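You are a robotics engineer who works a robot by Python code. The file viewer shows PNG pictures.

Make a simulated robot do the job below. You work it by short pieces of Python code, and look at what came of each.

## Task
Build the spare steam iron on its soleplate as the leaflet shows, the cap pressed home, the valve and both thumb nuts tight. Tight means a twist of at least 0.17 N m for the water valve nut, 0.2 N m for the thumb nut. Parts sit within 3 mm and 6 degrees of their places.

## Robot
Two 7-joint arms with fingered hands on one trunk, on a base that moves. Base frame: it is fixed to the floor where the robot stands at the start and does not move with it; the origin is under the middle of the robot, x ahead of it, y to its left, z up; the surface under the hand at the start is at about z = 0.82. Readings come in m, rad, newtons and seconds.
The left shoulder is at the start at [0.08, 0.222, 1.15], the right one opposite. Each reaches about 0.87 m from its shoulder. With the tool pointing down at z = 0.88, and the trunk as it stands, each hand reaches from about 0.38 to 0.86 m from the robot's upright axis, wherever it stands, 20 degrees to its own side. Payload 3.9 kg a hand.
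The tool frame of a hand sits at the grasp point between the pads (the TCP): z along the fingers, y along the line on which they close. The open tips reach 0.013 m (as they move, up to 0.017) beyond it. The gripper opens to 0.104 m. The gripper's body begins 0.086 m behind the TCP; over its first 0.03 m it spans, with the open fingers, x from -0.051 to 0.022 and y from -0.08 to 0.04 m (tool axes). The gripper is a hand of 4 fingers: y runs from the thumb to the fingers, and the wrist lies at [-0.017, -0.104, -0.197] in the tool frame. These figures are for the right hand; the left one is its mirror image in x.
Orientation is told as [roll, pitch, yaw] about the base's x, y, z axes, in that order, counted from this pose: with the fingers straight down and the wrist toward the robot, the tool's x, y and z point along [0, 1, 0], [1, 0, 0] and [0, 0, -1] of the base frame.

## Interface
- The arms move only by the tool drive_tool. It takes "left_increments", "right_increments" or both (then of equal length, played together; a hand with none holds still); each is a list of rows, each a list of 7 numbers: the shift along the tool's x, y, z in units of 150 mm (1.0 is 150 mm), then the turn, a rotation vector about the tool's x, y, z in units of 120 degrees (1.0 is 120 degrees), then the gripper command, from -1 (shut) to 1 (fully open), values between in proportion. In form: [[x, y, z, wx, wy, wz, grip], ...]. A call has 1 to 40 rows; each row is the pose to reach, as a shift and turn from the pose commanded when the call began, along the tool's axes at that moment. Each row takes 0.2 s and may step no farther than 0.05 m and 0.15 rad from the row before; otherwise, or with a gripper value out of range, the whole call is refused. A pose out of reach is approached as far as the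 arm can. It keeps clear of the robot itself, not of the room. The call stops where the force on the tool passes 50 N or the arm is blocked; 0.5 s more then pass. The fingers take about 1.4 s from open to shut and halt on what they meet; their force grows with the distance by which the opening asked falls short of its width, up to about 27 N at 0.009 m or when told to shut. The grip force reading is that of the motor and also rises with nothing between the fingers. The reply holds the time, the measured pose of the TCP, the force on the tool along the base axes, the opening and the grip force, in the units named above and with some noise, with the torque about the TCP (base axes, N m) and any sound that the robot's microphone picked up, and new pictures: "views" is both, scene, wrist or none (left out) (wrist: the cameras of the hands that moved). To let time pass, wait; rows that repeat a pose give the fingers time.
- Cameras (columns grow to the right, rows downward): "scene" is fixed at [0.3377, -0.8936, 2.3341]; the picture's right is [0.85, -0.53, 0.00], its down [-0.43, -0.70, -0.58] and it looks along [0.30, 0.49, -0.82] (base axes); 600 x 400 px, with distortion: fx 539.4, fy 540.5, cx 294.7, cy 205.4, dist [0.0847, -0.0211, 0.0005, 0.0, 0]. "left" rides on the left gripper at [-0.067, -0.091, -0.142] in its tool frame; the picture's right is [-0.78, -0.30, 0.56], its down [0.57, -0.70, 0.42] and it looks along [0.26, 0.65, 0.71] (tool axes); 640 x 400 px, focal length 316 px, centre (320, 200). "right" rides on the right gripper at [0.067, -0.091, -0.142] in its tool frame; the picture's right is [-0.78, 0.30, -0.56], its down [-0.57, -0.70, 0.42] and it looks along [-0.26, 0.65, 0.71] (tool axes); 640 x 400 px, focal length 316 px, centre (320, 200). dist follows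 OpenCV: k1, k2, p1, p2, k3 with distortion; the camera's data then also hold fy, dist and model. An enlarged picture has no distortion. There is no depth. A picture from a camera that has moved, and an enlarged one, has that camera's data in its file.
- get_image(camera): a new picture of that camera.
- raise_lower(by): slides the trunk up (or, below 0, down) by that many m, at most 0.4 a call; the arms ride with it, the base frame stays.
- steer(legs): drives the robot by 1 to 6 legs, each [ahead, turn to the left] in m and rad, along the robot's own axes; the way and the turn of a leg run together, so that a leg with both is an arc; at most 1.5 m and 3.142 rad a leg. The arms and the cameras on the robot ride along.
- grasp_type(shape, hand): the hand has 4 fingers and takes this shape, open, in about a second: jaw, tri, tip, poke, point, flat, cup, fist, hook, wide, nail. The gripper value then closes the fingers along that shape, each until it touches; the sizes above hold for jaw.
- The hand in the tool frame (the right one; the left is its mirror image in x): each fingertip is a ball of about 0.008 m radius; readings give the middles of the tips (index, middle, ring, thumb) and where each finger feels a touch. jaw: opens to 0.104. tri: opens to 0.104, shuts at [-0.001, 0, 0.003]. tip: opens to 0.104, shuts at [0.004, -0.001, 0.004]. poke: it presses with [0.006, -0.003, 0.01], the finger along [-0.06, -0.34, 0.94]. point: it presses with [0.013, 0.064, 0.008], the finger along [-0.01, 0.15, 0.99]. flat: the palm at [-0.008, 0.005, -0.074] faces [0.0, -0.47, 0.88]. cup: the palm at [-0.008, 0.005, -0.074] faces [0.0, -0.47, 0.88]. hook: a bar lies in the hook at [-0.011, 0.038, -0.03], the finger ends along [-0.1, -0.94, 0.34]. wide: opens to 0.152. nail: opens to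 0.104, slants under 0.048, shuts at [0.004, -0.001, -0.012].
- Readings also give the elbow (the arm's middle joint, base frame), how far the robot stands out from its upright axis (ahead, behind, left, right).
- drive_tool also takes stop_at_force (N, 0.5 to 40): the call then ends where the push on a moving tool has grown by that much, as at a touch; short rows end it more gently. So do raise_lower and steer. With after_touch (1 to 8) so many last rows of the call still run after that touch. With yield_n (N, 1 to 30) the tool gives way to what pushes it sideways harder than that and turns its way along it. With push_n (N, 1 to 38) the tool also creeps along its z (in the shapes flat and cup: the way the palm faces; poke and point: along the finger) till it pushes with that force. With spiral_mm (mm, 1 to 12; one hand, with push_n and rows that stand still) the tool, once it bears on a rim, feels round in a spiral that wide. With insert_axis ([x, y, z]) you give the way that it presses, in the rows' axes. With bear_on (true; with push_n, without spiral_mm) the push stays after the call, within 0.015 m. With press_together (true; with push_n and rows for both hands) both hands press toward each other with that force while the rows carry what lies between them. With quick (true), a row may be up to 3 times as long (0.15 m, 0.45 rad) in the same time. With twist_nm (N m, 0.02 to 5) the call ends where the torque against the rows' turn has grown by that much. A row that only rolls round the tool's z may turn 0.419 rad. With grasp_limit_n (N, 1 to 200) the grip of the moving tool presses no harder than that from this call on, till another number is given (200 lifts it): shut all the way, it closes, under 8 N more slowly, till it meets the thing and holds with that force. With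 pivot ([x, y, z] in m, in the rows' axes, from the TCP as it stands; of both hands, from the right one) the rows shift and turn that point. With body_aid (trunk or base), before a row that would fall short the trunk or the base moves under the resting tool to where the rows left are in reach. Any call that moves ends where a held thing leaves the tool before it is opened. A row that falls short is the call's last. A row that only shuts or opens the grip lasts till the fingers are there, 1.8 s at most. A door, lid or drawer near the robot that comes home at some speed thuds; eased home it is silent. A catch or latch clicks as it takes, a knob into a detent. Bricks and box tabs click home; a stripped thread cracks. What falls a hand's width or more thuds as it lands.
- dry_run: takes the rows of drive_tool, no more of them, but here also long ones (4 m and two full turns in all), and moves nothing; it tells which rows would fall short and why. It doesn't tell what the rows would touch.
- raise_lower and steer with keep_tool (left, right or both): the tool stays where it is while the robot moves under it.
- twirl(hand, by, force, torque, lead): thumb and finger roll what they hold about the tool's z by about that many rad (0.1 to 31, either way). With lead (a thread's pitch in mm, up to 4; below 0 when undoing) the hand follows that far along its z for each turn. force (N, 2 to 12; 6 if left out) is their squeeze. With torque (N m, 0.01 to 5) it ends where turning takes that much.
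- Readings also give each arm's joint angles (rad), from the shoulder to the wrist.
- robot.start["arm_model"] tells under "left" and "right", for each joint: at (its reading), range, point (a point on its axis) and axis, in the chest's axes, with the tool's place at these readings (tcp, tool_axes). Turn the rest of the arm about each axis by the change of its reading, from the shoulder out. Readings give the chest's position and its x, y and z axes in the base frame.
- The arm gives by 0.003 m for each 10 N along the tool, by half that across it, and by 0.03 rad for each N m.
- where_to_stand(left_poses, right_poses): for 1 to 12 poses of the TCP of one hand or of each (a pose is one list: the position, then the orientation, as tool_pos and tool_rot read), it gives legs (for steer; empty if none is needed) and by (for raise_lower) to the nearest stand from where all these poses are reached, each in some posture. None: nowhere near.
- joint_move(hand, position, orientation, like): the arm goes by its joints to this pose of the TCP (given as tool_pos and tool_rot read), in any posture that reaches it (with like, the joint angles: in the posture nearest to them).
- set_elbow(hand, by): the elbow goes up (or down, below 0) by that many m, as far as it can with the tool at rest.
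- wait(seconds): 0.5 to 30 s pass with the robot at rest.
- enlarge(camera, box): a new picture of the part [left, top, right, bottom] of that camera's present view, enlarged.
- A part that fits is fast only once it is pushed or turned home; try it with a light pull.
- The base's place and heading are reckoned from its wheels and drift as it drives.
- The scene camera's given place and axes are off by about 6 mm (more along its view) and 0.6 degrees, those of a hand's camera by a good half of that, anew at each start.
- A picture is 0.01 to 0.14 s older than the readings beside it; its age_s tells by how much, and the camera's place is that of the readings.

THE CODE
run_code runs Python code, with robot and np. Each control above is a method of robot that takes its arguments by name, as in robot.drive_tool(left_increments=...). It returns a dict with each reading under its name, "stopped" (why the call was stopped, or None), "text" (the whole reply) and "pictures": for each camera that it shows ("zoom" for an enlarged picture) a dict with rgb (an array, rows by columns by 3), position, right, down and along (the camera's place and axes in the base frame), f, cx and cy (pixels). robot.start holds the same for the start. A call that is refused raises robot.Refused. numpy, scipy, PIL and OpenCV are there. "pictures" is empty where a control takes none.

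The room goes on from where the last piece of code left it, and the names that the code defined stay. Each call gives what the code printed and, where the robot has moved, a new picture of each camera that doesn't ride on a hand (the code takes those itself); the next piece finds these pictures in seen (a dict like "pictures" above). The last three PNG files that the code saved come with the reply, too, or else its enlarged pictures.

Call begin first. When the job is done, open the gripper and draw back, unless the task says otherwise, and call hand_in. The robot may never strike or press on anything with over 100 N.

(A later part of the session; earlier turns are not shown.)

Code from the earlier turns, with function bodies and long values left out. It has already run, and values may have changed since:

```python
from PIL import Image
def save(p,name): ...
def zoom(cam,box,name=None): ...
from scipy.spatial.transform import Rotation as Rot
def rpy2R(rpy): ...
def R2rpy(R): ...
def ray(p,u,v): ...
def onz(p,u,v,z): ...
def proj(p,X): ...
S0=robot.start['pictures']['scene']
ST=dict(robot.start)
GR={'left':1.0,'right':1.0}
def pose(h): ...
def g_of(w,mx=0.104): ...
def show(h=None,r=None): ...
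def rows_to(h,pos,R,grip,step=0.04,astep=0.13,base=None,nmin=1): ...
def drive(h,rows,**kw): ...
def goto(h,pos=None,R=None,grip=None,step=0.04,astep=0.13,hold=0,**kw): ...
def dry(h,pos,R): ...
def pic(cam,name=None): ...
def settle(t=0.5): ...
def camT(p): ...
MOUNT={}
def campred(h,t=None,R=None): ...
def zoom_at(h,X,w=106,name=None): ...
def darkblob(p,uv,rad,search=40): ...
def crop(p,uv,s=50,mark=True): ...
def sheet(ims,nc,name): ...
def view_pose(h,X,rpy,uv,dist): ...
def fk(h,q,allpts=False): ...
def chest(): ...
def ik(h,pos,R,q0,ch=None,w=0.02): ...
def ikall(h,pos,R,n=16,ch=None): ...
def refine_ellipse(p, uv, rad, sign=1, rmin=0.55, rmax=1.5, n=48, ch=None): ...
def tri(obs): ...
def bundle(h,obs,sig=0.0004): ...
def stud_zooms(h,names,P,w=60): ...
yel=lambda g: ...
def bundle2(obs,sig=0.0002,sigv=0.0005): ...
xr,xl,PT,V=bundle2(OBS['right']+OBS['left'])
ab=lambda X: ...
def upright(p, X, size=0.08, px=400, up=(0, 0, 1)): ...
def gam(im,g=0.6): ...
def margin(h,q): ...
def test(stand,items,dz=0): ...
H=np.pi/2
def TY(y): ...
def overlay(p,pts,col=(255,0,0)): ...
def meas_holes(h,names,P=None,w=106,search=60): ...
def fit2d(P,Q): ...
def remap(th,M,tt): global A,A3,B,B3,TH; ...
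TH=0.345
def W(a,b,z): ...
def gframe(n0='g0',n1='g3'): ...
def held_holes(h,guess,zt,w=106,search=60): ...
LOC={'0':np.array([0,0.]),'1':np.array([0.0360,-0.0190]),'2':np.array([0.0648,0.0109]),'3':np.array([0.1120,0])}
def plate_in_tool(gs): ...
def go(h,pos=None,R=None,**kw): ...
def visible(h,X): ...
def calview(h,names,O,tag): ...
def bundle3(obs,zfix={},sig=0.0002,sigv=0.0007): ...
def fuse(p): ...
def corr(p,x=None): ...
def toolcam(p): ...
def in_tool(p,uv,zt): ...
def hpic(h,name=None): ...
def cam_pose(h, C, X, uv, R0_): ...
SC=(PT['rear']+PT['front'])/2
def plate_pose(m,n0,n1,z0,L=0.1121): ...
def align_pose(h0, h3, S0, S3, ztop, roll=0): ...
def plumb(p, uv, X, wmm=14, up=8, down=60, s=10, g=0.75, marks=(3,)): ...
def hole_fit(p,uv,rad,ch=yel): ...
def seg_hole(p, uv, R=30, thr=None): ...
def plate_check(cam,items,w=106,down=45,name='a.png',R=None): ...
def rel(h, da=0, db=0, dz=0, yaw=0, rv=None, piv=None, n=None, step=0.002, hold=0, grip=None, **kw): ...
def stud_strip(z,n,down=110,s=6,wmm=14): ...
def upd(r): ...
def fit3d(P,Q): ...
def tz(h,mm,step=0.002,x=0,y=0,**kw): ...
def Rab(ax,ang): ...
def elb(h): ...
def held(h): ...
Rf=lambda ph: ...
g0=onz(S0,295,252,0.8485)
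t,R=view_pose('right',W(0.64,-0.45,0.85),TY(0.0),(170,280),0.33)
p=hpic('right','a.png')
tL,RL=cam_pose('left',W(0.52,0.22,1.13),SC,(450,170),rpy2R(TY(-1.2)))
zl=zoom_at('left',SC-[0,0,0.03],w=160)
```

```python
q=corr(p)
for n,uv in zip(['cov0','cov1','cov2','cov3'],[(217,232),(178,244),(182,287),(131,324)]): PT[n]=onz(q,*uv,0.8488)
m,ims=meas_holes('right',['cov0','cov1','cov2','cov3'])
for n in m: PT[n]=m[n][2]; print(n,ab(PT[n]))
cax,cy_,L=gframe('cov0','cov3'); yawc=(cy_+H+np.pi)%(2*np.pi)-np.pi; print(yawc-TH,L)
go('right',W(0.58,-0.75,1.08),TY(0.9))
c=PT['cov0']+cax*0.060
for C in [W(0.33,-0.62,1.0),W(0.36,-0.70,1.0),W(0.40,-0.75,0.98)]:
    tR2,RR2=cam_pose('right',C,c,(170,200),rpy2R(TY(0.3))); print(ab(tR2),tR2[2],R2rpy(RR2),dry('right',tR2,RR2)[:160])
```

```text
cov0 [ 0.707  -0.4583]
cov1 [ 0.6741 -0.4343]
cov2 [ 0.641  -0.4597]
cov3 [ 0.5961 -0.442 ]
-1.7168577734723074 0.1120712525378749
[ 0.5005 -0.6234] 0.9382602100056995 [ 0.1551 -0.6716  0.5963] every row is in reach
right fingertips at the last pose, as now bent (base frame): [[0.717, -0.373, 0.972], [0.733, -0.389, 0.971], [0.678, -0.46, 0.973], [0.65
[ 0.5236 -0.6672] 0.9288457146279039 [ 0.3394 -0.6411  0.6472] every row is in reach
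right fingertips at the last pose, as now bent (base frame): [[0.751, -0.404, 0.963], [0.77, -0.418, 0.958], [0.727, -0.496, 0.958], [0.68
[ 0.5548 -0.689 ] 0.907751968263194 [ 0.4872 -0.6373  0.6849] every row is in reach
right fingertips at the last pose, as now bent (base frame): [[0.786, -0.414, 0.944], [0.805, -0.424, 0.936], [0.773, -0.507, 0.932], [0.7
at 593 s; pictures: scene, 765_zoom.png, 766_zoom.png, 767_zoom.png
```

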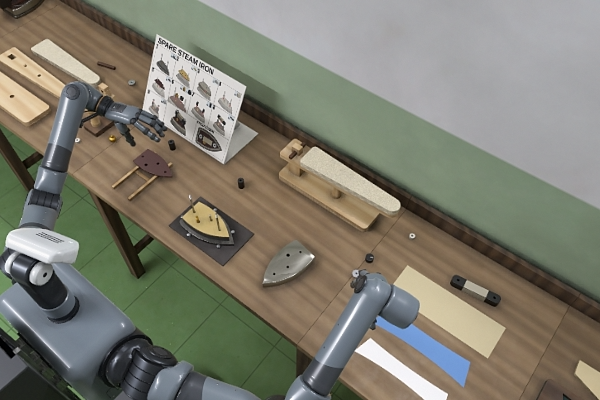

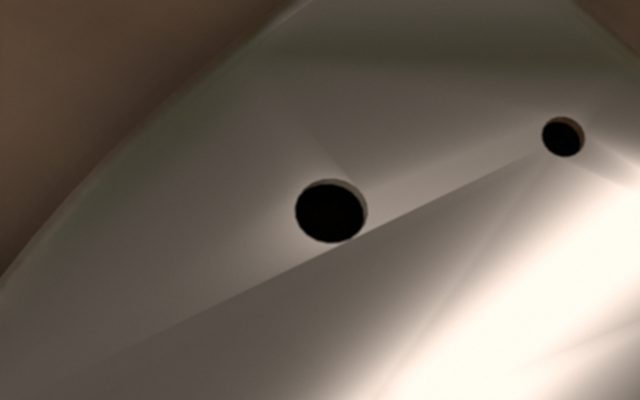

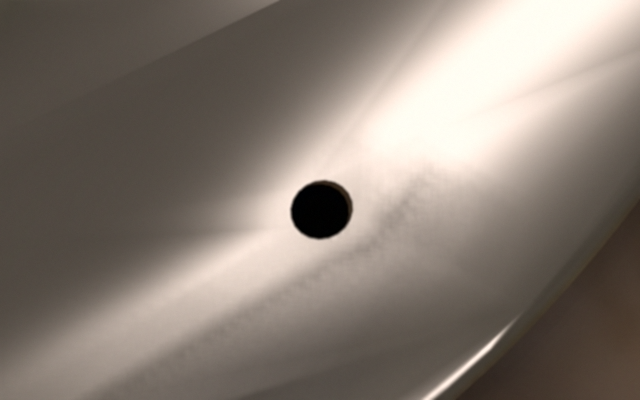

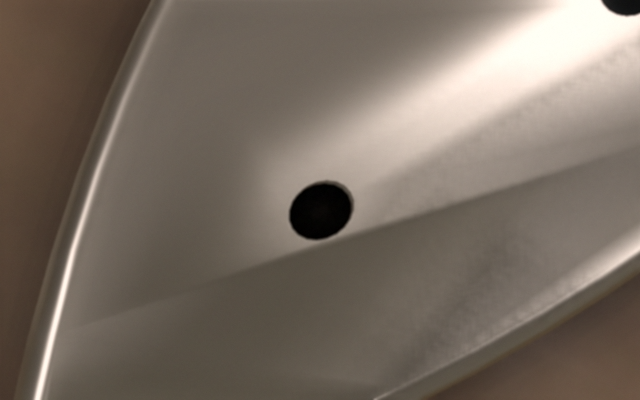

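```python
tR2,RR2=cam_pose('right',W(0.33,-0.62,1.0),c,(170,200),rpy2R(TY(0.3))); go('right',tR2+[0,0,0.08],RR2); go('right',tR2,RR2,step=0.02)
upd(robot.grasp_type(shape='wide',hand='left')); GR['left']=1.0
go('left',W(0.60,-0.05,1.08),TY(-1.2)); go('left',np.r_[c[:2],1.06],[0,0,yawc],grip=0.6); go('left',np.r_[c[:2],0.87],[0,0,yawc],step=0.025); settle(); 
p=hpic('left'); Image.fromarray(overlay(p,[PT['cov%d'%i] for i in range(4)])).save('a.png')
r=go('left',np.r_[c[:2],0.837],[0,0,yawc],step=0.003,stop_at_force=3); show('left'); print(ST.get('left_touch'))
zoom_at('right',c+[0,0,0.01],w=180,name='b.png')
```

```text
OFF by 0.0044552136420773205 0.004358298087383681  about the tool's z of: [0.175, -2.443]
trunk travel left (down, up): [-0.602, 0.338]
robot x, y, heading: [0.1408, -0.23, 0.314]
stands out: [0.676, 0.241, 0.293, 0.497]
chest position: [0.1411, -0.2272, 1.1486]
chest axes: [[0.9502, 0.3115, -0.0002], [-0.3115, 0.9502, -0.0008], [0.0, 0.0008, 1.0]]
left t 607.2 pos [ 0.764  -0.1936  0.8364] rot [-0.002 -0.001 -1.364] F [0.3, 0.1, -0.4] T [0.0, 0.01, -0.02] w 0.122 gf 0.1 | stopped: None
None
at 607 s; pictures: scene, a.png, b.png
```

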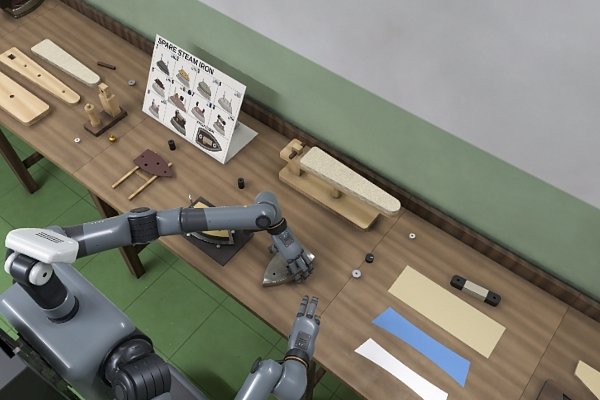

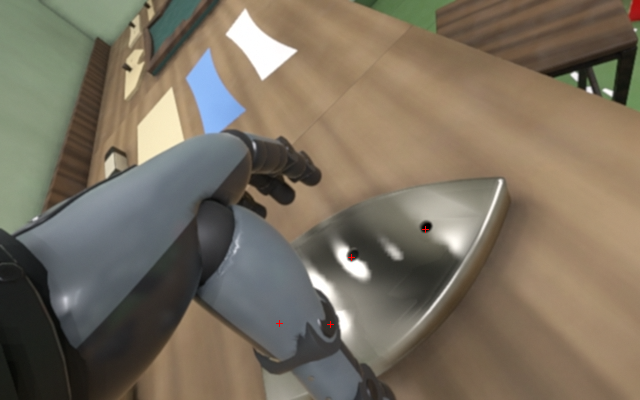

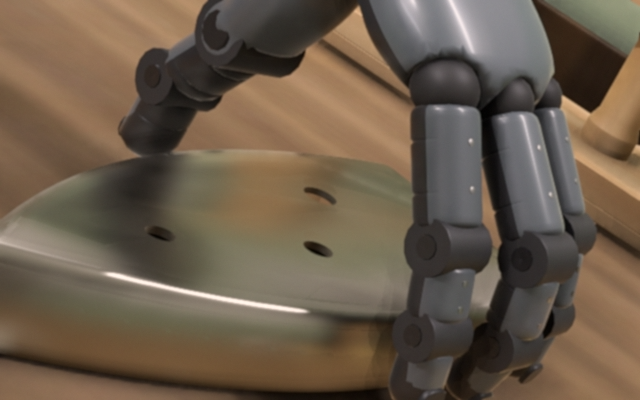

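```python
def log(h,guess,zt):
    t,R=pose(h); X=np.array(guess); z=zoom_at(h,t+R@X,w=106); uv=proj(toolcam(z),X); rad=0.0042*z['f']/np.linalg.norm(X-MOUNT[h][0])
    b=darkblob(z,uv,rad,100); 
    print(ST['time'],'w',ST[h+'_grip_width'],'gf',ST[h+'_finger_force'],'Fz',ST.get(h+'_mean force'),'hole',None if b is None else np.round(in_tool(z,b['uv'],zt)[:2]*1000,2),'touch',[None if c is None else np.round(np.array(c)[1:]*1000,1).tolist() for c in ST.get(h+'_touch',[])])
r=drive('left',[[0,0,0,0,0,0,-1]]*2,grasp_limit_n=10); settle(); print(ST['left_fingertips'])
zt=pose('left')[0][2]-0.8488; g3=[-0.052,0,zt]; log('left',g3,zt)
ims=[gam(zoom_at('right',c+[0,0,0.01],w=180)['rgb'],0.8)]
rel('left',0,0,7,step=0.002); 
for i in range(7):
    settle(3); log('left',g3,zt)
    if not held('left'): break
print(ST['left_fingertips']); ims.append(gam(zoom_at('right',c+[0,0,0.01],w=180)['rgb'],0.8)); sheet(ims,2,'a.png')
```

```text
[[-0.0118, 0.0538, 0.0041], [0.0112, 0.052, 0.0041], [0.034, 0.0518, 0.0001], [-0.0003, -0.0641, -0.0018]]
609.8 w 0.1151 gf 10.2 Fz [-0.95, 2.41, 6.42] hole [-52.18  -1.95] touch [[42.4, -9.9], [45.4, 4.7], [45.9, -0.5], [-51.4, -7.4]]
614.0 w 0.0898 gf 9.8 Fz [0.06, -0.12, -1.55] hole [-51.63  -3.79] touch [[41.6, -9.4], [44.9, 4.1], [46.2, -0.3], [-52.3, -7.9]]
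617.0 w 0.0898 gf 9.7 Fz [-0.22, 0.08, -1.39] hole [-51.88  -4.89] touch [[41.8, -8.4], [45.0, 3.8], [44.3, -0.4], [-52.0, -8.1]]
620.0 w 0.0897 gf 9.9 Fz [0.07, 0.17, -1.27] hole [-51.57  -5.46] touch [[41.1, -5.9], [44.1, 3.6], [45.3, -0.5], [-52.8, -7.2]]
623.0 w 0.0897 gf 9.8 Fz [0.04, -0.12, -1.14] hole [-51.25  -4.9 ] touch [[41.0, -6.3], [43.1, 3.7], [44.9, 0.3], [-52.0, -8.1]]
626.0 w 0.0882 gf 10.3 Fz [0.03, 0.14, -0.58] hole [-51.07  -3.91] touch [[42.8, -4.7], [45.2, 4.2], [45.4, -0.6], [-52.0, -7.0]]
629.0 w 0.0886 gf 10.3 Fz [0.03, -0.12, 0.06] hole [-51.09  -3.97] touch [[42.5, -4.5], [45.4, 3.9], [45.3, 0.7], [-52.4, -7.3]]
632.0 w 0.0889 gf 10.0 Fz [-0.15, 0.07, 0.16] hole [-50.81  -4.3 ] touch [[41.9, -4.9], [44.8, 4.6], [45.2, 0.8], [-52.0, -6.5]]
[[-0.0118, 0.0514, 0.0046], [0.0115, 0.0502, 0.0041], [0.0344, 0.0511, 0.0002], [0.0, -0.0587, 0.0008]]
at 632 s; pictures: scene, a.png
```

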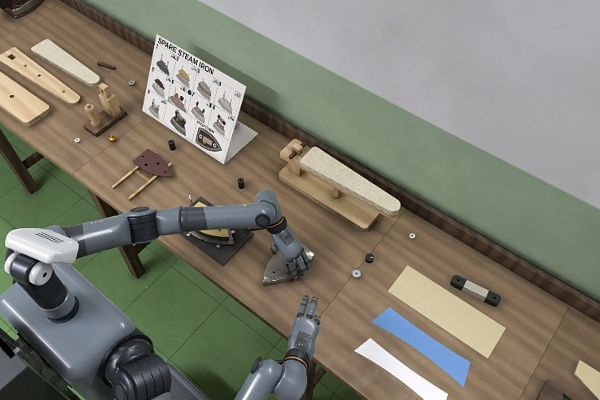

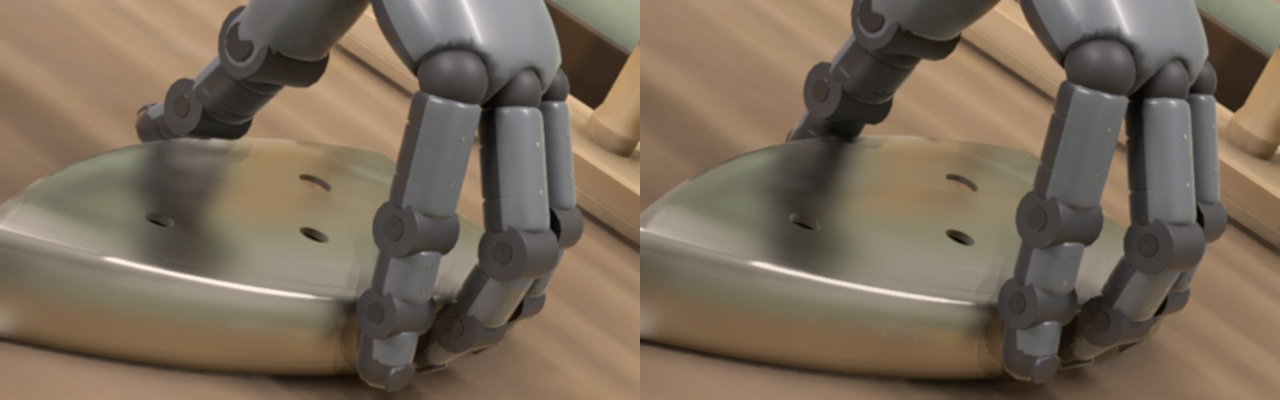

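```python
def remeasure_cover(h='left'):
    settle(); m,ims=meas_holes(h,['cov2','cov3'],search=70)
    P=[LOC[n[-1]] for n in m]; th,M,t,res=fit2d(P,[m[n][2] for n in m])
    for i in range(4): PT['cov%d'%i]=np.r_[M@LOC[str(i)]+t,0.8488]
    return m
def test_grip(s=0.06,off=0.007,z=0.841,N=15,tilt=0,T=7,shape=None,g=0.6):
    drive('left',[[0,0,0,0,0,0,g]]); t,R=pose('left'); goto('left',np.r_[t[:2],0.875],step=0.01)
    if shape: upd(robot.grasp_type(shape=shape,hand='left')); drive('left',[[0,0,0,0,0,0,g]])
    m,ims=meas_holes('left',['cov3'],search=70); d=m['cov3'][2]-PT['cov3']; print('moved',d*1000)
    for i in range(4): PT['cov%d'%i]=PT['cov%d'%i]+d
    cax,cy_,L=gframe('cov0','cov3'); yawc=(cy_+H+np.pi)%(2*np.pi)-np.pi; R=rpy2R([0,0,yawc]); R=R@Rot.from_rotvec([tilt,0,0]).as_matrix()
    c=PT['cov0']+cax*s-R[:,1]*off
    goto('left',np.r_[c[:2],0.865],R); goto('left',np.r_[c[:2],z],R,step=0.003,stop_at_force=3)
    drive('left',[[0,0,0,0,0,0,-1]]*2,grasp_limit_n=N); settle(); print(pose('left')[0][2],ST['left_fingertips'])
    zt=pose('left')[0][2]-0.8488; g3=[s-0.112,off,zt]; log('left',g3,zt)
    ims=[gam(zoom_at('right',c+[0,0,0.01],w=180)['rgb'],0.8)]
    rel('left',0,0,8,step=0.002)
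    for i in range(T):
        settle(3); log('left',g3,zt)
        if not held('left'): break
    print(ST['left_fingertips']); ims.append(gam(zoom_at('right',c+[0,0,0.01],w=180)['rgb'],0.8)); sheet(ims,2,'a.png')
test_grip()
```

```text
moved [0.8946 6.1553 0.    ]
0.8405 [[-0.0125, 0.0593, 0.0013], [0.0102, 0.061, 0.0036], [0.0351, 0.0602, 0.0007], [-0.0012, -0.05, 0.0049]]
641.6 w 0.1011 gf 15.1 Fz [-0.33, 0.07, 2.16] hole [-53.64   8.43] touch [[53.0, -4.6], [55.9, 4.0], [54.9, -2.6], [-42.0, -7.2]]
645.7 w 0.1022 gf 15.1 Fz [0.0, 0.08, -1.48] hole [-53.52   8.09] touch [[52.8, -4.9], [55.1, 2.7], [54.0, -2.2], [-41.8, -6.5]]
648.7 w 0.1023 gf 14.3 Fz [-0.04, 0.02, -1.64] hole [-53.51   7.78] touch [[52.7, -5.1], [55.0, 3.0], [53.9, -3.0], [-42.6, -6.1]]
651.7 w 0.1013 gf 15.2 Fz [-0.18, -0.04, -1.53] hole [-53.42   7.15] touch [[51.1, -5.0], [54.7, 2.5], [53.8, -2.8], [-42.4, -5.7]]
654.7 w 0.1014 gf 14.4 Fz [0.0, 0.11, -1.74] hole [-53.47   7.05] touch [[51.6, -5.1], [55.1, 2.8], [54.6, -1.7], [-42.3, -6.5]]
657.7 w 0.1015 gf 14.9 Fz [-0.02, -0.05, -1.6] hole [-53.33   7.36] touch [[52.5, -5.4], [55.0, 3.1], [54.3, -4.0], [-41.3, -5.8]]
660.7 w 0.1024 gf 15.1 Fz [0.04, 0.03, -1.65] hole [-53.18   7.97] touch [[51.8, -4.2], [55.1, 3.4], [54.6, -2.9], [-42.2, -6.3]]
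663.7 w 0.1022 gf 14.6 Fz [-0.05, 0.2, -1.53] hole [-53.1    8.24] touch [[52.5, -3.7], [55.1, 3.1], [54.1, -2.5], [-42.5, -4.8]]
[[-0.0121, 0.0597, 0.0003], [0.011, 0.0598, 0.0029], [0.0349, 0.0589, 0.0007], [-0.0003, -0.0497, 0.0046]]
at 664 s; pictures: scene, a.png
```

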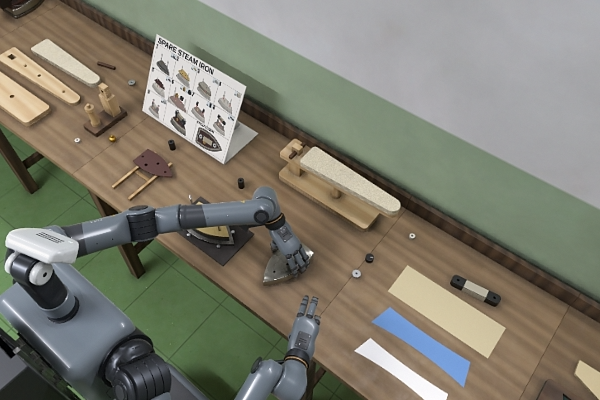

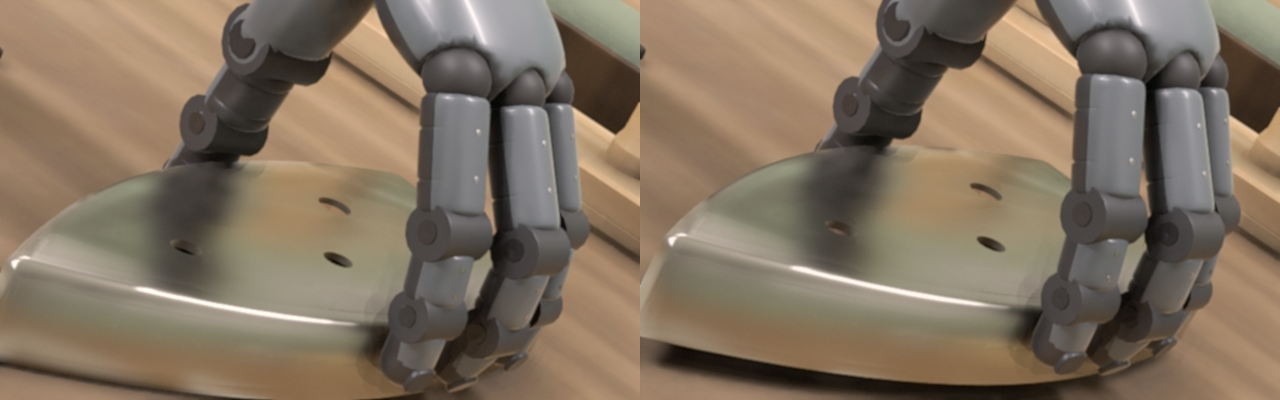

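```python
zt=-0.008; g3=[-0.053,0.008,zt]
rel('left',0,0,4,step=0.004)
for i in range(6):
    rel('left',0,0,15,n=1); rel('left',0,25,0,n=1); rel('left',0,-25,0,n=1); rel('left',0,0,-15,n=1); settle(1.5); log('left',g3,zt)
    if not held('left'): break
sheet([gam(zoom_at('right',c+[0,0,0.01],w=180)['rgb'],0.8)],1,'a.png')
if held('left'): r=rel('left',0,0,-16,step=0.002,stop_at_force=3); show('left')
```

```text
669.8 w 0.1015 gf 14.9 Fz [0.18, -0.07, -1.67] hole [-53.     7.89] touch [[51.5, -3.2], [54.7, 2.8], [53.7, -1.8], [-42.7, -6.0]]
675.6 w 0.1016 gf 15.5 Fz [0.05, -0.04, -1.73] hole [-52.9    7.85] touch [[53.0, -3.1], [54.7, 3.2], [54.1, -2.1], [-41.9, -5.9]]
681.0 w 0.1021 gf 15.8 Fz [-0.17, -0.05, -1.85] hole [-52.81   8.07] touch [[52.6, -3.6], [54.7, 3.1], [54.0, -1.9], [-42.4, -6.1]]
686.2 w 0.1024 gf 15.2 Fz [-0.13, 0.01, -1.52] hole [-52.71   7.53] touch [[52.3, -3.6], [54.9, 2.8], [53.9, -1.3], [-42.7, -4.5]]
690.6 w 0.1021 gf 14.6 Fz [0.28, 0.01, -1.77] hole [-52.68   7.95] touch [[53.3, -4.3], [55.0, 3.5], [54.1, -0.6], [-42.5, -5.2]]
694.9 w 0.1019 gf 14.9 Fz [0.1, -0.06, -1.35] hole [-52.49   7.68] touch [[51.9, -3.8], [53.9, 3.2], [54.3, -0.9], [-42.4, -5.1]]
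STOPPED: stopped in row 8 (left hand): the force on the tool changed by as much as was asked; the commanded pose now lies on the 
left t 696.9 pos [ 0.764  -0.1839  0.8418] rot [-0.004  0.002 -1.36 ] F [0.5, 0.0, -0.9] T [0.06, 0.02, 0.01] w 0.1018 gf 15.5 | stopped: stopped in row 8 (left hand): the force on the tool changed by as much as was asked; the commanded pose now lies on the row's line, as far along as the tool got
at 697 s; pictures: scene, a.png
```

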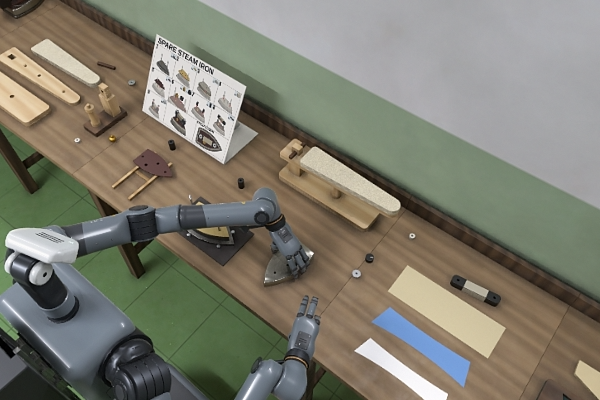

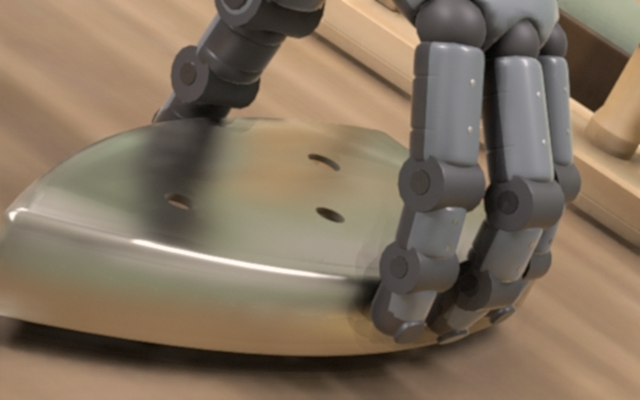

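```python
drive('left',[[0,0,0,0,0,0,0.6]]); t,R=pose('left'); goto('left',np.r_[t[:2],0.875],step=0.01); settle()
m,ims=meas_holes('left',['cov3'],search=70); d=m['cov3'][2]-PT['cov3']; print('moved',d*1000)
for i in range(4): PT['cov%d'%i]=PT['cov%d'%i]+d
cax,cy_,L=gframe('cov0','cov3'); yawc=(cy_+H+np.pi)%(2*np.pi)-np.pi; R=rpy2R([0,0,yawc]); c=PT['cov0']+cax*0.06-R[:,1]*0.007
goto('left',np.r_[c[:2],0.865],R); goto('left',np.r_[c[:2],0.840],R,step=0.003,stop_at_force=3)
drive('left',[[0,0,0,0,0,0,-1]]*2,grasp_limit_n=15); settle(); print(pose('left')[0][2],ST['left_fingertips'])
zt=pose('left')[0][2]-0.8488; log('left',[-0.053,0.008,zt],zt)
go('right',tR2+[0,0,0.12],RR2); go('right',W(0.58,-0.72,1.08),TY(1.0))
t,R=pose('left'); Zs=[zoom_at('left',t+R@np.array(x),w=106) for x in [(-0.053,0.008,zt),(-0.005,0.018,zt),(-0.097,0.008,zt)]]
sheet([np.array(z['rgb']).astype(np.uint8) for z in Zs],2,'a.png')
```

```text
moved [ 0.9991 -1.0322  0.    ]
0.8415 [[-0.0119, 0.0556, 0.0049], [0.0112, 0.0545, 0.0041], [0.0343, 0.0534, 0.0003], [-0.0006, -0.0564, 0.002]]
706.8 w 0.0955 gf 14.9 Fz [-0.43, -0.53, 2.9] hole [-50.25   4.37] touch [[46.6, -7.3], [49.5, 4.3], [48.1, 0.9], [-48.5, -6.4]]
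at 711 s; pictures: scene, a.png
```

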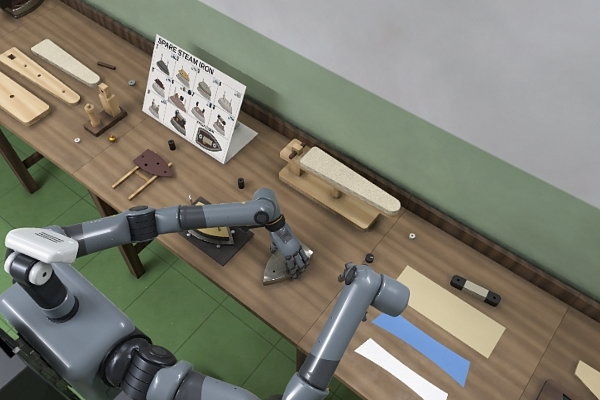

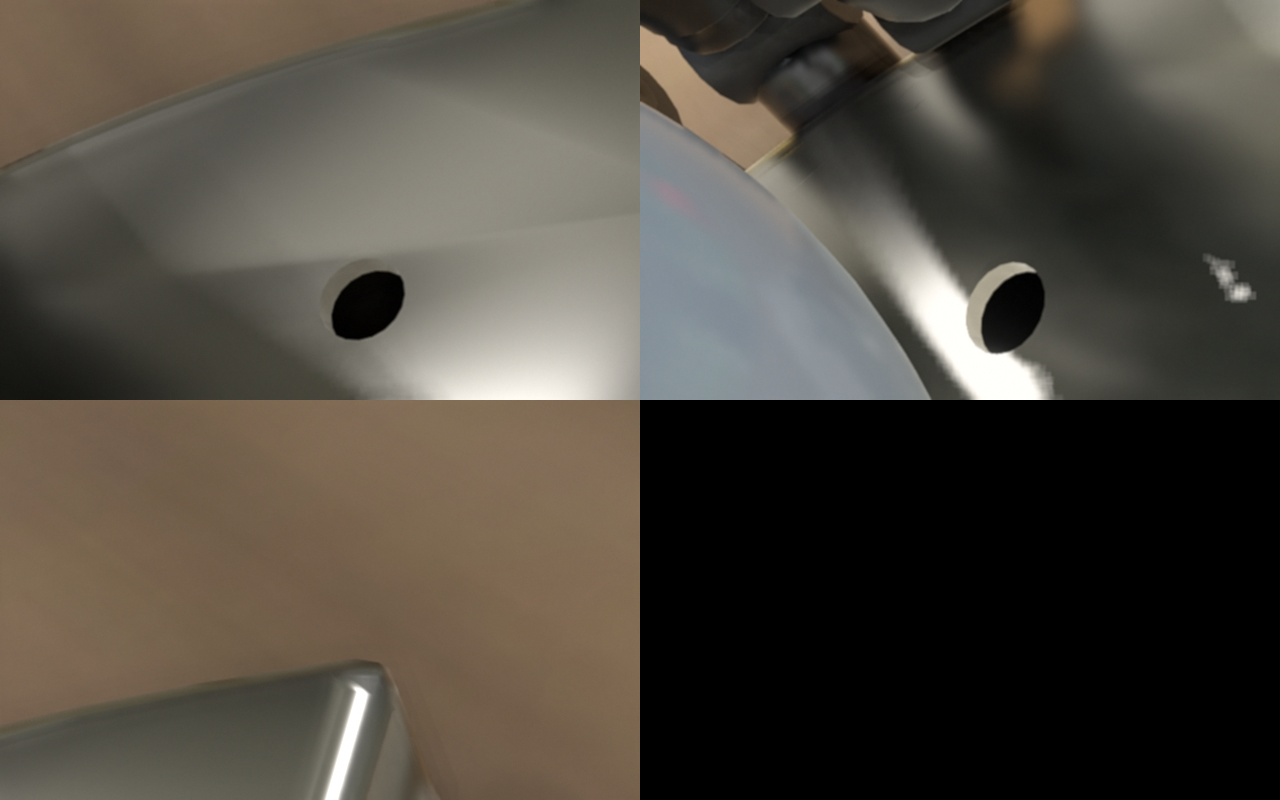

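```python
k3=in_tool(Zs[0],(362,299),zt); k2=in_tool(Zs[1],(366,307),zt); print(k3,k2,np.linalg.norm(k3-k2),np.hypot(0.0472,0.0109))
def cover_from_tool(k2,k3):
    t,R=pose('left'); th,M,tt,res=fit2d([LOC['2'],LOC['3']],[t+R@k2,t+R@k3])
    for i in range(4): PT['cov%d'%i]=np.r_[M@LOC[str(i)]+tt,0.8488]
    return th
th=cover_from_tool(k2,k3); print(th-cy_)
def regrip(off=0.009,s=0.06,z=0.840,N=15,g=0.55):
    drive('left',[[0,0,0,0,0,0,g]]); t,R=pose('left'); goto('left',np.r_[t[:2],0.862],step=0.01)
    cax,cy_,L=gframe('cov0','cov3'); yawc=(cy_+H+np.pi)%(2*np.pi)-np.pi; R=rpy2R([0,0,yawc]); c=PT['cov0']+cax*s-R[:,1]*off
    goto('left',np.r_[c[:2],0.862],R); goto('left',np.r_[c[:2],z],R,step=0.003,stop_at_force=3); print(ST.get('left_touch'))
    drive('left',[[0,0,0,0,0,0,-1]]*2,grasp_limit_n=4); print(ST.get('left_touch'))
    drive('left',[[0,0,0,0,0,0,-1]]*2,grasp_limit_n=N); settle(); print(pose('left')[0][2],ST['left_fingertips'])
    zt=pose('left')[0][2]-0.8488; log('left',[-0.053,0.008,zt],zt); return zt
zt=regrip()
t,R=pose('left'); Zs=[zoom_at('left',t+R@np.array(x),w=106) for x in [(-0.053,0.008,zt),(-0.005,0.018,zt)]]
sheet([np.array(z['rgb']).astype(np.uint8) for z in Zs],2,'a.png')
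```

```text
[-0.0497  0.0051 -0.0073] [-0.0023  0.0129 -0.0073] 0.048043615144544076 0.04844223363966612
0.056702460094347984
None
[[-0.0104, 0.0459, -0.0064], [0.0115, 0.0492, 0.0042], [0.0343, 0.0489, -0.0001], [0.0, -0.0487, -0.0076]]
0.8425 [[-0.0119, 0.053, 0.0044], [0.0112, 0.0551, 0.0041], [0.0333, 0.0542, 0.0004], [0.0001, -0.0558, 0.0017]]
719.5 w 0.0951 gf 14.8 Fz [-0.75, 0.79, 3.19] hole [-51.17   1.8 ] touch [[45.7, -4.7], [49.1, 3.8], [48.6, 0.2], [-47.7, -5.2]]
at 719 s; pictures: scene, a.png
```

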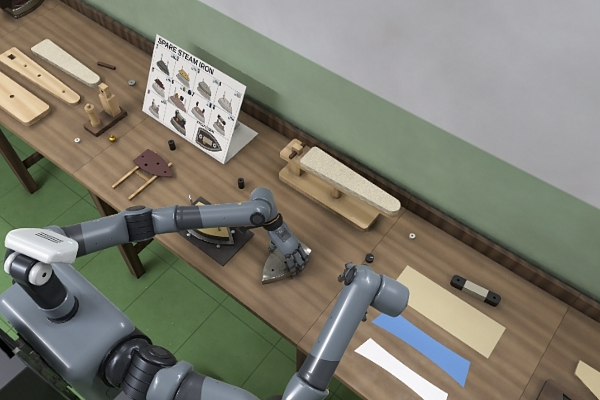

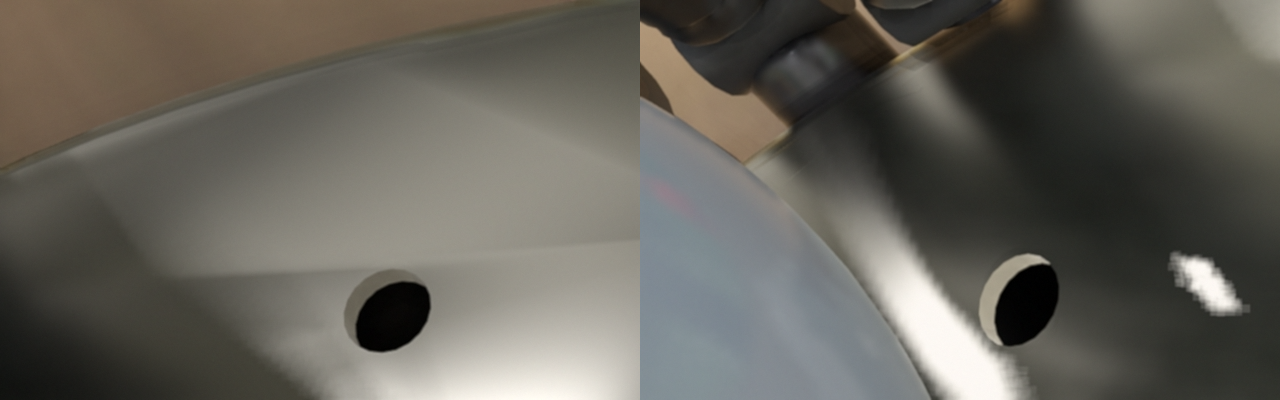

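```python
k3=in_tool(Zs[0],(387,310),zt); k2=in_tool(Zs[1],(379,299),zt); th=cover_from_tool(k2,k3); print(th-TH,ab(PT['cov0']),ab(PT['cov3']))
drive('left',[[0,0,0,0,0,0,0.55]]); t,R=pose('left'); goto('left',np.r_[t[:2],0.862],step=0.01)
cax,cy_,L=gframe('cov0','cov3'); yawc=(cy_+H+np.pi)%(2*np.pi)-np.pi; R=rpy2R([0,0,yawc]); c=PT['cov0']+cax*0.06-R[:,1]*0.007
goto('left',np.r_[c[:2],0.862],R); goto('left',np.r_[c[:2],0.840],R,step=0.003,stop_at_force=3); Rgrip=R
upd(robot.grasp_type(shape='poke',hand='right')); print(ST['right_fingertips'])
Rp=rpy2R(TY(0.7))@Rot.from_rotvec([-0.35,0,0]).as_matrix(); print(Rp[:,2])
pp=PT['cov0']+cax*0.132; tp=pp-Rp@np.array([0.006,-0.003,0.002])+[0,0,0.008]
print(ab(tp),tp[2],dry('right',tp+[0,0,0.03],Rp))
```

```text
-3.210582394687139 [ 0.7144 -0.4385] [ 0.6027 -0.4308]
[[0.0071, 0.0058, 0.0054], [-0.0109, -0.0034, -0.0403], [-0.0301, -0.0077, -0.0463], [0.0128, 0.0004, -0.0353]]
[ 0.1689  0.2984 -0.9394]
[ 0.5882 -0.4326] 0.8597074388480611 every row is in reach
right fingertips at the last pose, as now bent (base frame): [[0.699, -0.19, 0.888], [0.703, -0.219, 0.927], [0.716, -0.234, 0.932], [0.685, -0.204, 0.925]]
at 726 s; pictures: scene
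```

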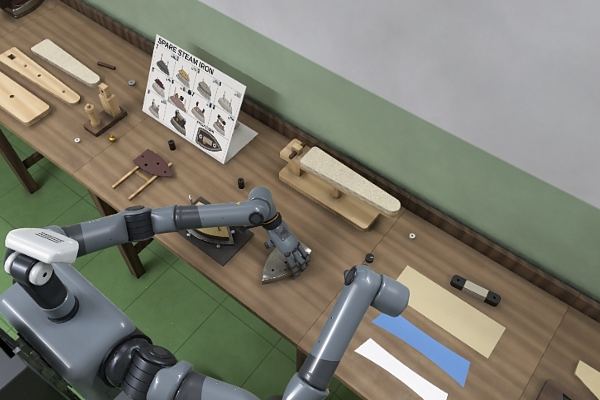

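```python
Rp=rpy2R(TY(0.3))@Rot.from_rotvec([-0.6,0,0]).as_matrix(); ft=np.array(ST['right_fingertips'][0])
pp=PT['cov0']+cax*0.130; tp=pp-Rp@ft+[0,0,0.008]
go('right',tp-0.07*A3+[0,-0.0,0.10]-0.06*B3,Rp); go('right',tp+[0,0,0.015],Rp,step=0.012,stop_at_force=5); show('right')
r=rel('right',0,0,-22,step=0.002,stop_at_force=3); print(ST.get('right_touch'))
r=rel('right',0,0,-2.0); show('right'); print(ST.get('right_touch'))
hpic('left','a.png')
```

```text
right t 734.1 pos [ 0.6968 -0.2115  0.871 ] rot [ 0.005 -0.595  0.654] F [-0.5, -0.3, 0.7] T [-0.02, 0.01, -0.01] w 0.0 gf 0.2 | stopped: None
STOPPED: stopped in row 10 (right hand): the force on the tool changed by as much as was asked; the commanded pose now lies on th
[[0.0078, -0.0042, 0.0082], None, None, None]
right t 737.3 pos [ 0.697  -0.2091  0.857 ] rot [ 0.004 -0.599  0.654] F [-1.0, -1.3, 3.5] T [0.02, 0.01, 0.03] w 0.0 gf 0.0 | stopped: None
[[0.0067, -0.0032, 0.0082], None, None, None]
at 737 s; pictures: scene, a.png
```

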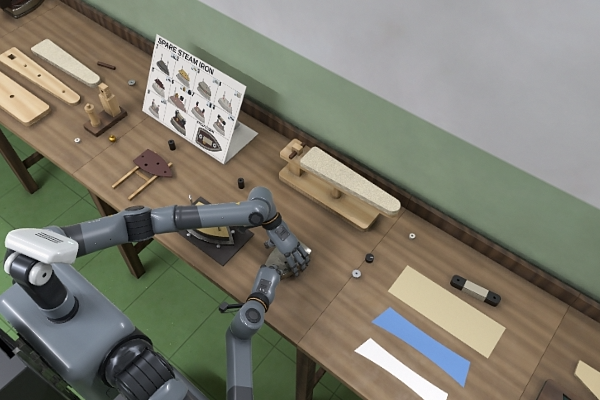

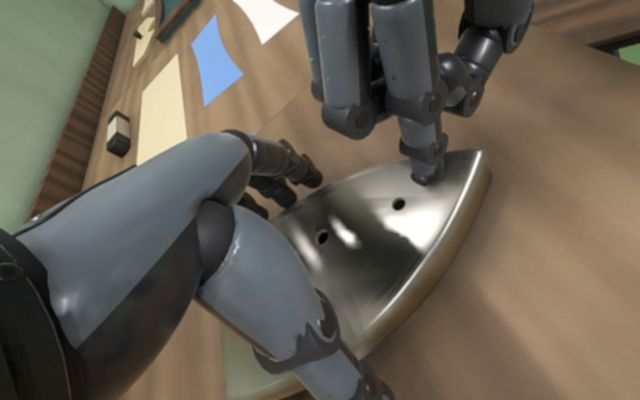

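```python
rel('right',0,0,-2.5); show('right')
drive('left',[[0,0,0,0,0,0,-1]]*2,grasp_limit_n=15); settle(); print(pose('left')[0][2],ST['left_fingertips'])
zt=pose('left')[0][2]-0.8488; log('left',[-0.053,0.008,zt],zt)
rel('right',0,0,15,step=0.005); rel('right',-50,-50,60,step=0.02); settle(); log('left',[-0.053,0.008,zt],zt)
t,R=pose('left'); Zs=[zoom_at('left',t+R@np.array(x),w=106) for x in [(-0.053,0.008,zt),(-0.005,0.018,zt)]]
sheet([np.array(z['rgb']).astype(np.uint8) for z in Zs],2,'a.png')
```

```text
right t 738.1 pos [ 0.6956 -0.2086  0.8556] rot [-0.001 -0.599  0.659] F [0.7, -0.9, 7.7] T [0.07, 0.01, -0.03] w 0.0 gf 0.1 | stopped: None
0.843 [[-0.012, 0.0582, 0.0031], [0.0114, 0.0588, 0.004], [0.035, 0.0587, -0.0007], [-0.0009, -0.0526, 0.0041]]
740.7 w 0.0969 gf 14.8 Fz [-0.87, -0.46, 1.36] hole [-52.52   4.83] touch [[50.2, -5.0], [52.9, 4.2], [53.2, -2.9], [-43.1, -5.1]]
743.8 w 0.0938 gf 14.8 Fz [-0.67, 0.02, 1.47] hole [-52.26   5.1 ] touch [[50.4, -5.1], [53.6, 3.9], [54.5, -1.8], [-43.6, -6.2]]
at 744 s; pictures: scene, a.png
```

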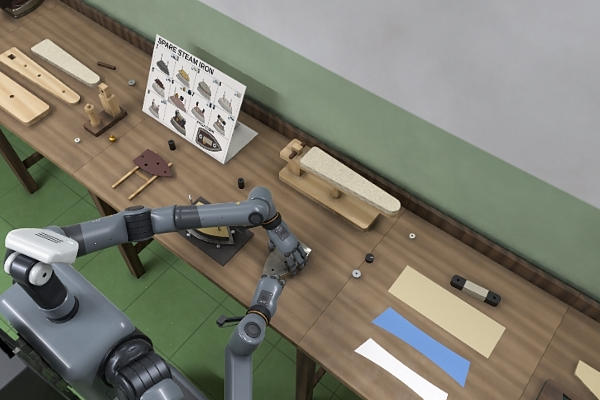

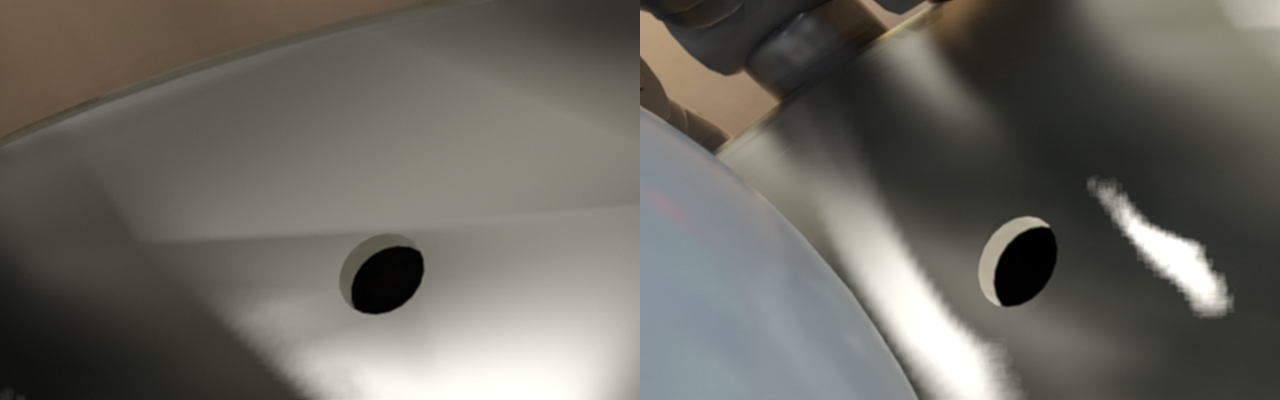

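```python
go('right',W(0.56,-0.68,1.05),TY(0.9)); upd(robot.grasp_type(shape='jaw',hand='right')); GR['right']=1.0
tR,RR=cam_pose('right',W(0.49,-0.54,1.09),SC,(190,170),rpy2R(TY(1.4))); go('right',tR-0.24*B3,RR)
rel('left',0,0,8,step=0.004)
for i in range(4):
    settle(2.5); log('left',[-0.053,0.005,zt],zt)
t,R=pose('left'); Zs=[zoom_at('left',t+R@np.array(x),w=106) for x in [(-0.053,0.008,zt),(-0.005,0.018,zt)]]
sheet([np.array(z['rgb']).astype(np.uint8) for z in Zs],2,'a.png')
r=rel('left',0,0,-12,step=0.002,stop_at_force=2.5); show('left')
```

```text
753.6 w 0.0944 gf 15.1 Fz [-0.07, -0.21, -0.24] hole [-51.21   1.71] touch [[49.7, -3.2], [53.2, 4.5], [53.2, -0.3], [-44.2, 1.9]]
756.1 w 0.0959 gf 15.6 Fz [0.09, -0.15, -0.62] hole [-50.97  -0.17] touch [[48.8, -0.4], [52.5, 4.8], [51.7, 1.4], [-45.1, 1.4]]
758.6 w 0.0993 gf 14.8 Fz [-0.08, 0.2, -0.27] hole [-50.93  -0.35] touch [[48.2, -1.4], [52.2, 4.7], [52.2, 0.9], [-45.3, 1.1]]
761.1 w 0.0988 gf 14.9 Fz [0.45, -0.18, 0.48] hole [-50.86  -0.22] touch [[48.2, -1.1], [52.6, 4.2], [52.3, 1.2], [-44.7, 0.8]]
STOPPED: stopped in row 3 (left hand): the force on the tool changed by as much as was asked; the commanded pose now lies on the 
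left t 762.2 pos [ 0.7635 -0.1734  0.849 ] rot [ 0.001  0.005 -1.281] F [0.3, -0.1, 1.5] T [0.19, 0.13, 0.01] w 0.0992 gf 14.8 | stopped: stopped in row 3 (left hand): the force on the tool changed by as much as was asked; the commanded pose now lies on the row's line, as far along as the tool got
at 762 s; pictures: scene, a.png
```

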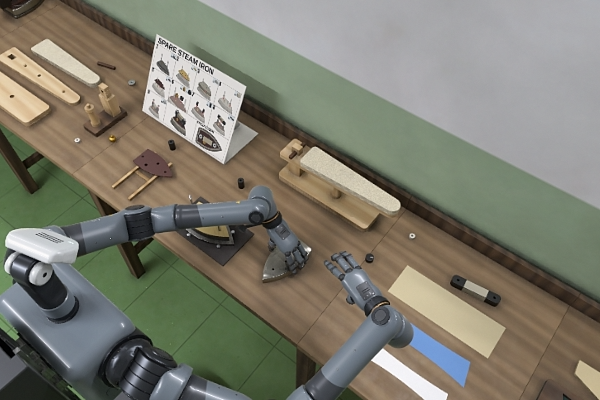

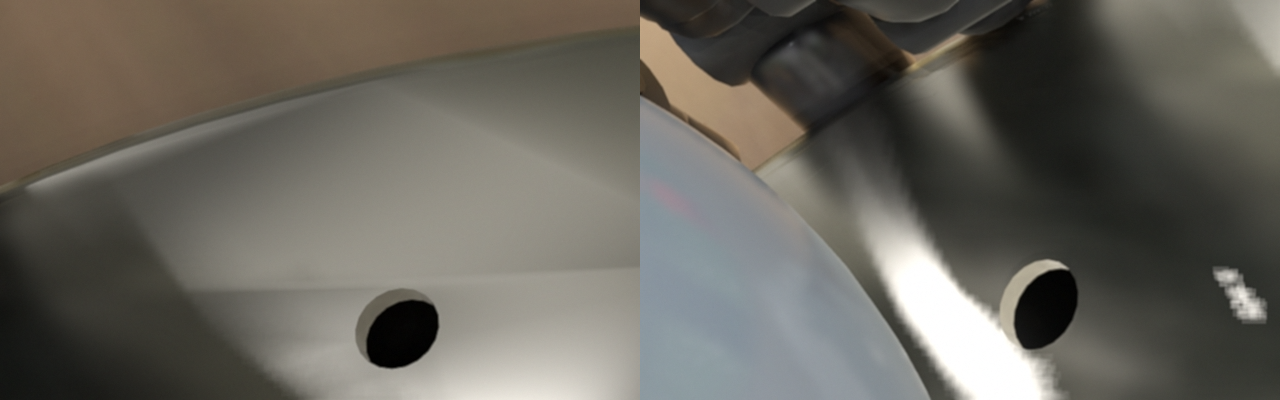

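```python
def auto_cover():
    # hand is above the resting cover: fit its pose from the two visible holes
    settle(); t,R=pose('left'); ks={}; ims=[]
    for n in ['cov2','cov3']:
        z=zoom_at('left',PT[n],w=106); q=corr(z); rad=0.0036*z['f']/((PT[n]-q['position'])@q['along']); b=darkblob(z,proj(q,PT[n]),rad,110)
        ks[n]=onz(q,*b['uv'],0.8488-0.0013); ims.append(crop(z,b['uv'],70))
    th,M,tt,res=fit2d([LOC['2'],LOC['3']],[ks['cov2'],ks['cov3']]); print('fit',th-TH,np.round(res*1000,2).ravel())
    for i in range(4): PT['cov%d'%i]=np.r_[M@LOC[str(i)]+tt,0.8488]
    return ims
def held_grip(s=0.068,off=0.0105,z=0.840,N=18,g=0.62):
    drive('left',[[0,0,0,0,0,0,g]]); t,R=pose('left'); goto('left',np.r_[t[:2],0.862],step=0.01)
    ims=auto_cover(); print(ab(PT['cov0']),ab(PT['cov3']))
    cax,cy_,L=gframe('cov0','cov3'); yawc=(cy_+H+np.pi)%(2*np.pi)-np.pi; R=rpy2R([0,0,yawc]); c=PT['cov0']+cax*s-R[:,1]*off
    goto('left',np.r_[c[:2],0.862],R); goto('left',np.r_[c[:2],z],R,step=0.003,stop_at_force=3); print(ST.get('left_touch'))
    if ST['right_shape']!='poke': upd(robot.grasp_type(shape='poke',hand='right'))
    ft=np.array([0.0071,0.0058,0.0054]); tp=PT['cov0']+cax*0.134-Rp@ft+[0,0,0.008]
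    go('right',tp-0.06*A3+[0,0,0.09]-0.06*B3,Rp); go('right',tp+[0,0,0.015],Rp,step=0.012,stop_at_force=5)
    rel('right',0,0,-22,step=0.002,stop_at_force=3); rel('right',0,0,-4); print('press',ST['right_ft_force'])
    drive('left',[[0,0,0,0,0,0,-1]]*2,grasp_limit_n=N); settle(); print(pose('left')[0][2],ST['left_fingertips'])
    rel('right',0,0,15,step=0.005); rel('right',-50,-70,70,step=0.02); settle()
    zt=pose('left')[0][2]-0.8488; g3=[s-0.112,off,zt]; log('left',g3,zt)
    rel('left',0,0,9,step=0.004)
    for i in range(4):
        settle(2.0); log('left',g3,zt)
    return zt,g3
k3=in_tool(Zs[0],(397,328),0.001); k2=in_tool(Zs[1],(399,304),0.001); cover_from_tool(k2,k3)
zt,g3=held_grip()
t,R=pose('left'); Zs=[zoom_at('left',t+R@np.array(x),w=106) for x in [g3,np.array(g3)+[0.047,0.011,0]]]
sheet([np.array(z['rgb']).astype(np.uint8) for z in Zs],2,'a.png')
r=rel('left',0,0,-13,step=0.002,stop_at_force=2.5); show('left')
```

```text
fit -3.212463368562583 [-0.18 -0.01  0.18  0.01]
[ 0.7172 -0.436 ] [ 0.6055 -0.4281]
None
STOPPED: stopped in row 9 (right hand): the force on the tool changed by as much as was asked; the commanded pose now lies on the
press [-0.7, -0.8, 8.3]
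0.8432 [[-0.0125, 0.0533, 0.0043], [0.0112, 0.0561, 0.004], [0.0353, 0.0577, -0.0002], [0.0004, -0.0498, 0.0025]]
787.7 w 0.0924 gf 18.0 Fz [-2.27, -0.03, 5.32] hole [-39.     2.94] touch [[44.9, -5.0], [50.5, 4.1], [51.9, -1.9], [-44.7, -7.4]]
790.8 w 0.0912 gf 17.6 Fz [-0.56, -0.29, 0.39] hole [-38.08   2.67] touch [[45.9, 0.2], [50.3, 3.1], [51.7, 0.0], [-43.4, -5.2]]
792.8 w 0.0904 gf 18.0 Fz [0.03, 0.23, -0.41] hole [-37.69   5.28] touch [[46.5, -0.8], [51.3, 3.3], [52.3, -0.4], [-41.8, -4.5]]
794.8 w 0.092 gf 17.9 Fz [-0.15, -0.33, 0.15] hole [-37.69   3.16] touch [[45.4, 0.4], [49.8, 4.0], [53.1, -0.1], [-41.4, -3.9]]
796.8 w 0.0921 gf 17.5 Fz [-0.21, -1.13, 1.39] hole [-37.83   3.29] touch [[46.3, -0.7], [50.5, 4.3], [52.2, 0.1], [-42.1, -4.5]]
STOPPED: stopped in row 3 (left hand): the force on the tool changed by as much as was asked; the commanded pose now lies on the 
left t 797.8 pos [ 0.7552 -0.1687  0.8485] rot [-0.007 -0.009 -1.292] F [0.2, -1.1, 1.5] T [-0.2, 0.06, 0.0] w 0.0927 gf 18.0 | stopped: stopped in row 3 (left hand): the force on the tool changed by as much as was asked; the commanded pose now lies on the row's line, as far along as the tool got
at 798 s; pictures: scene, a.png
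```

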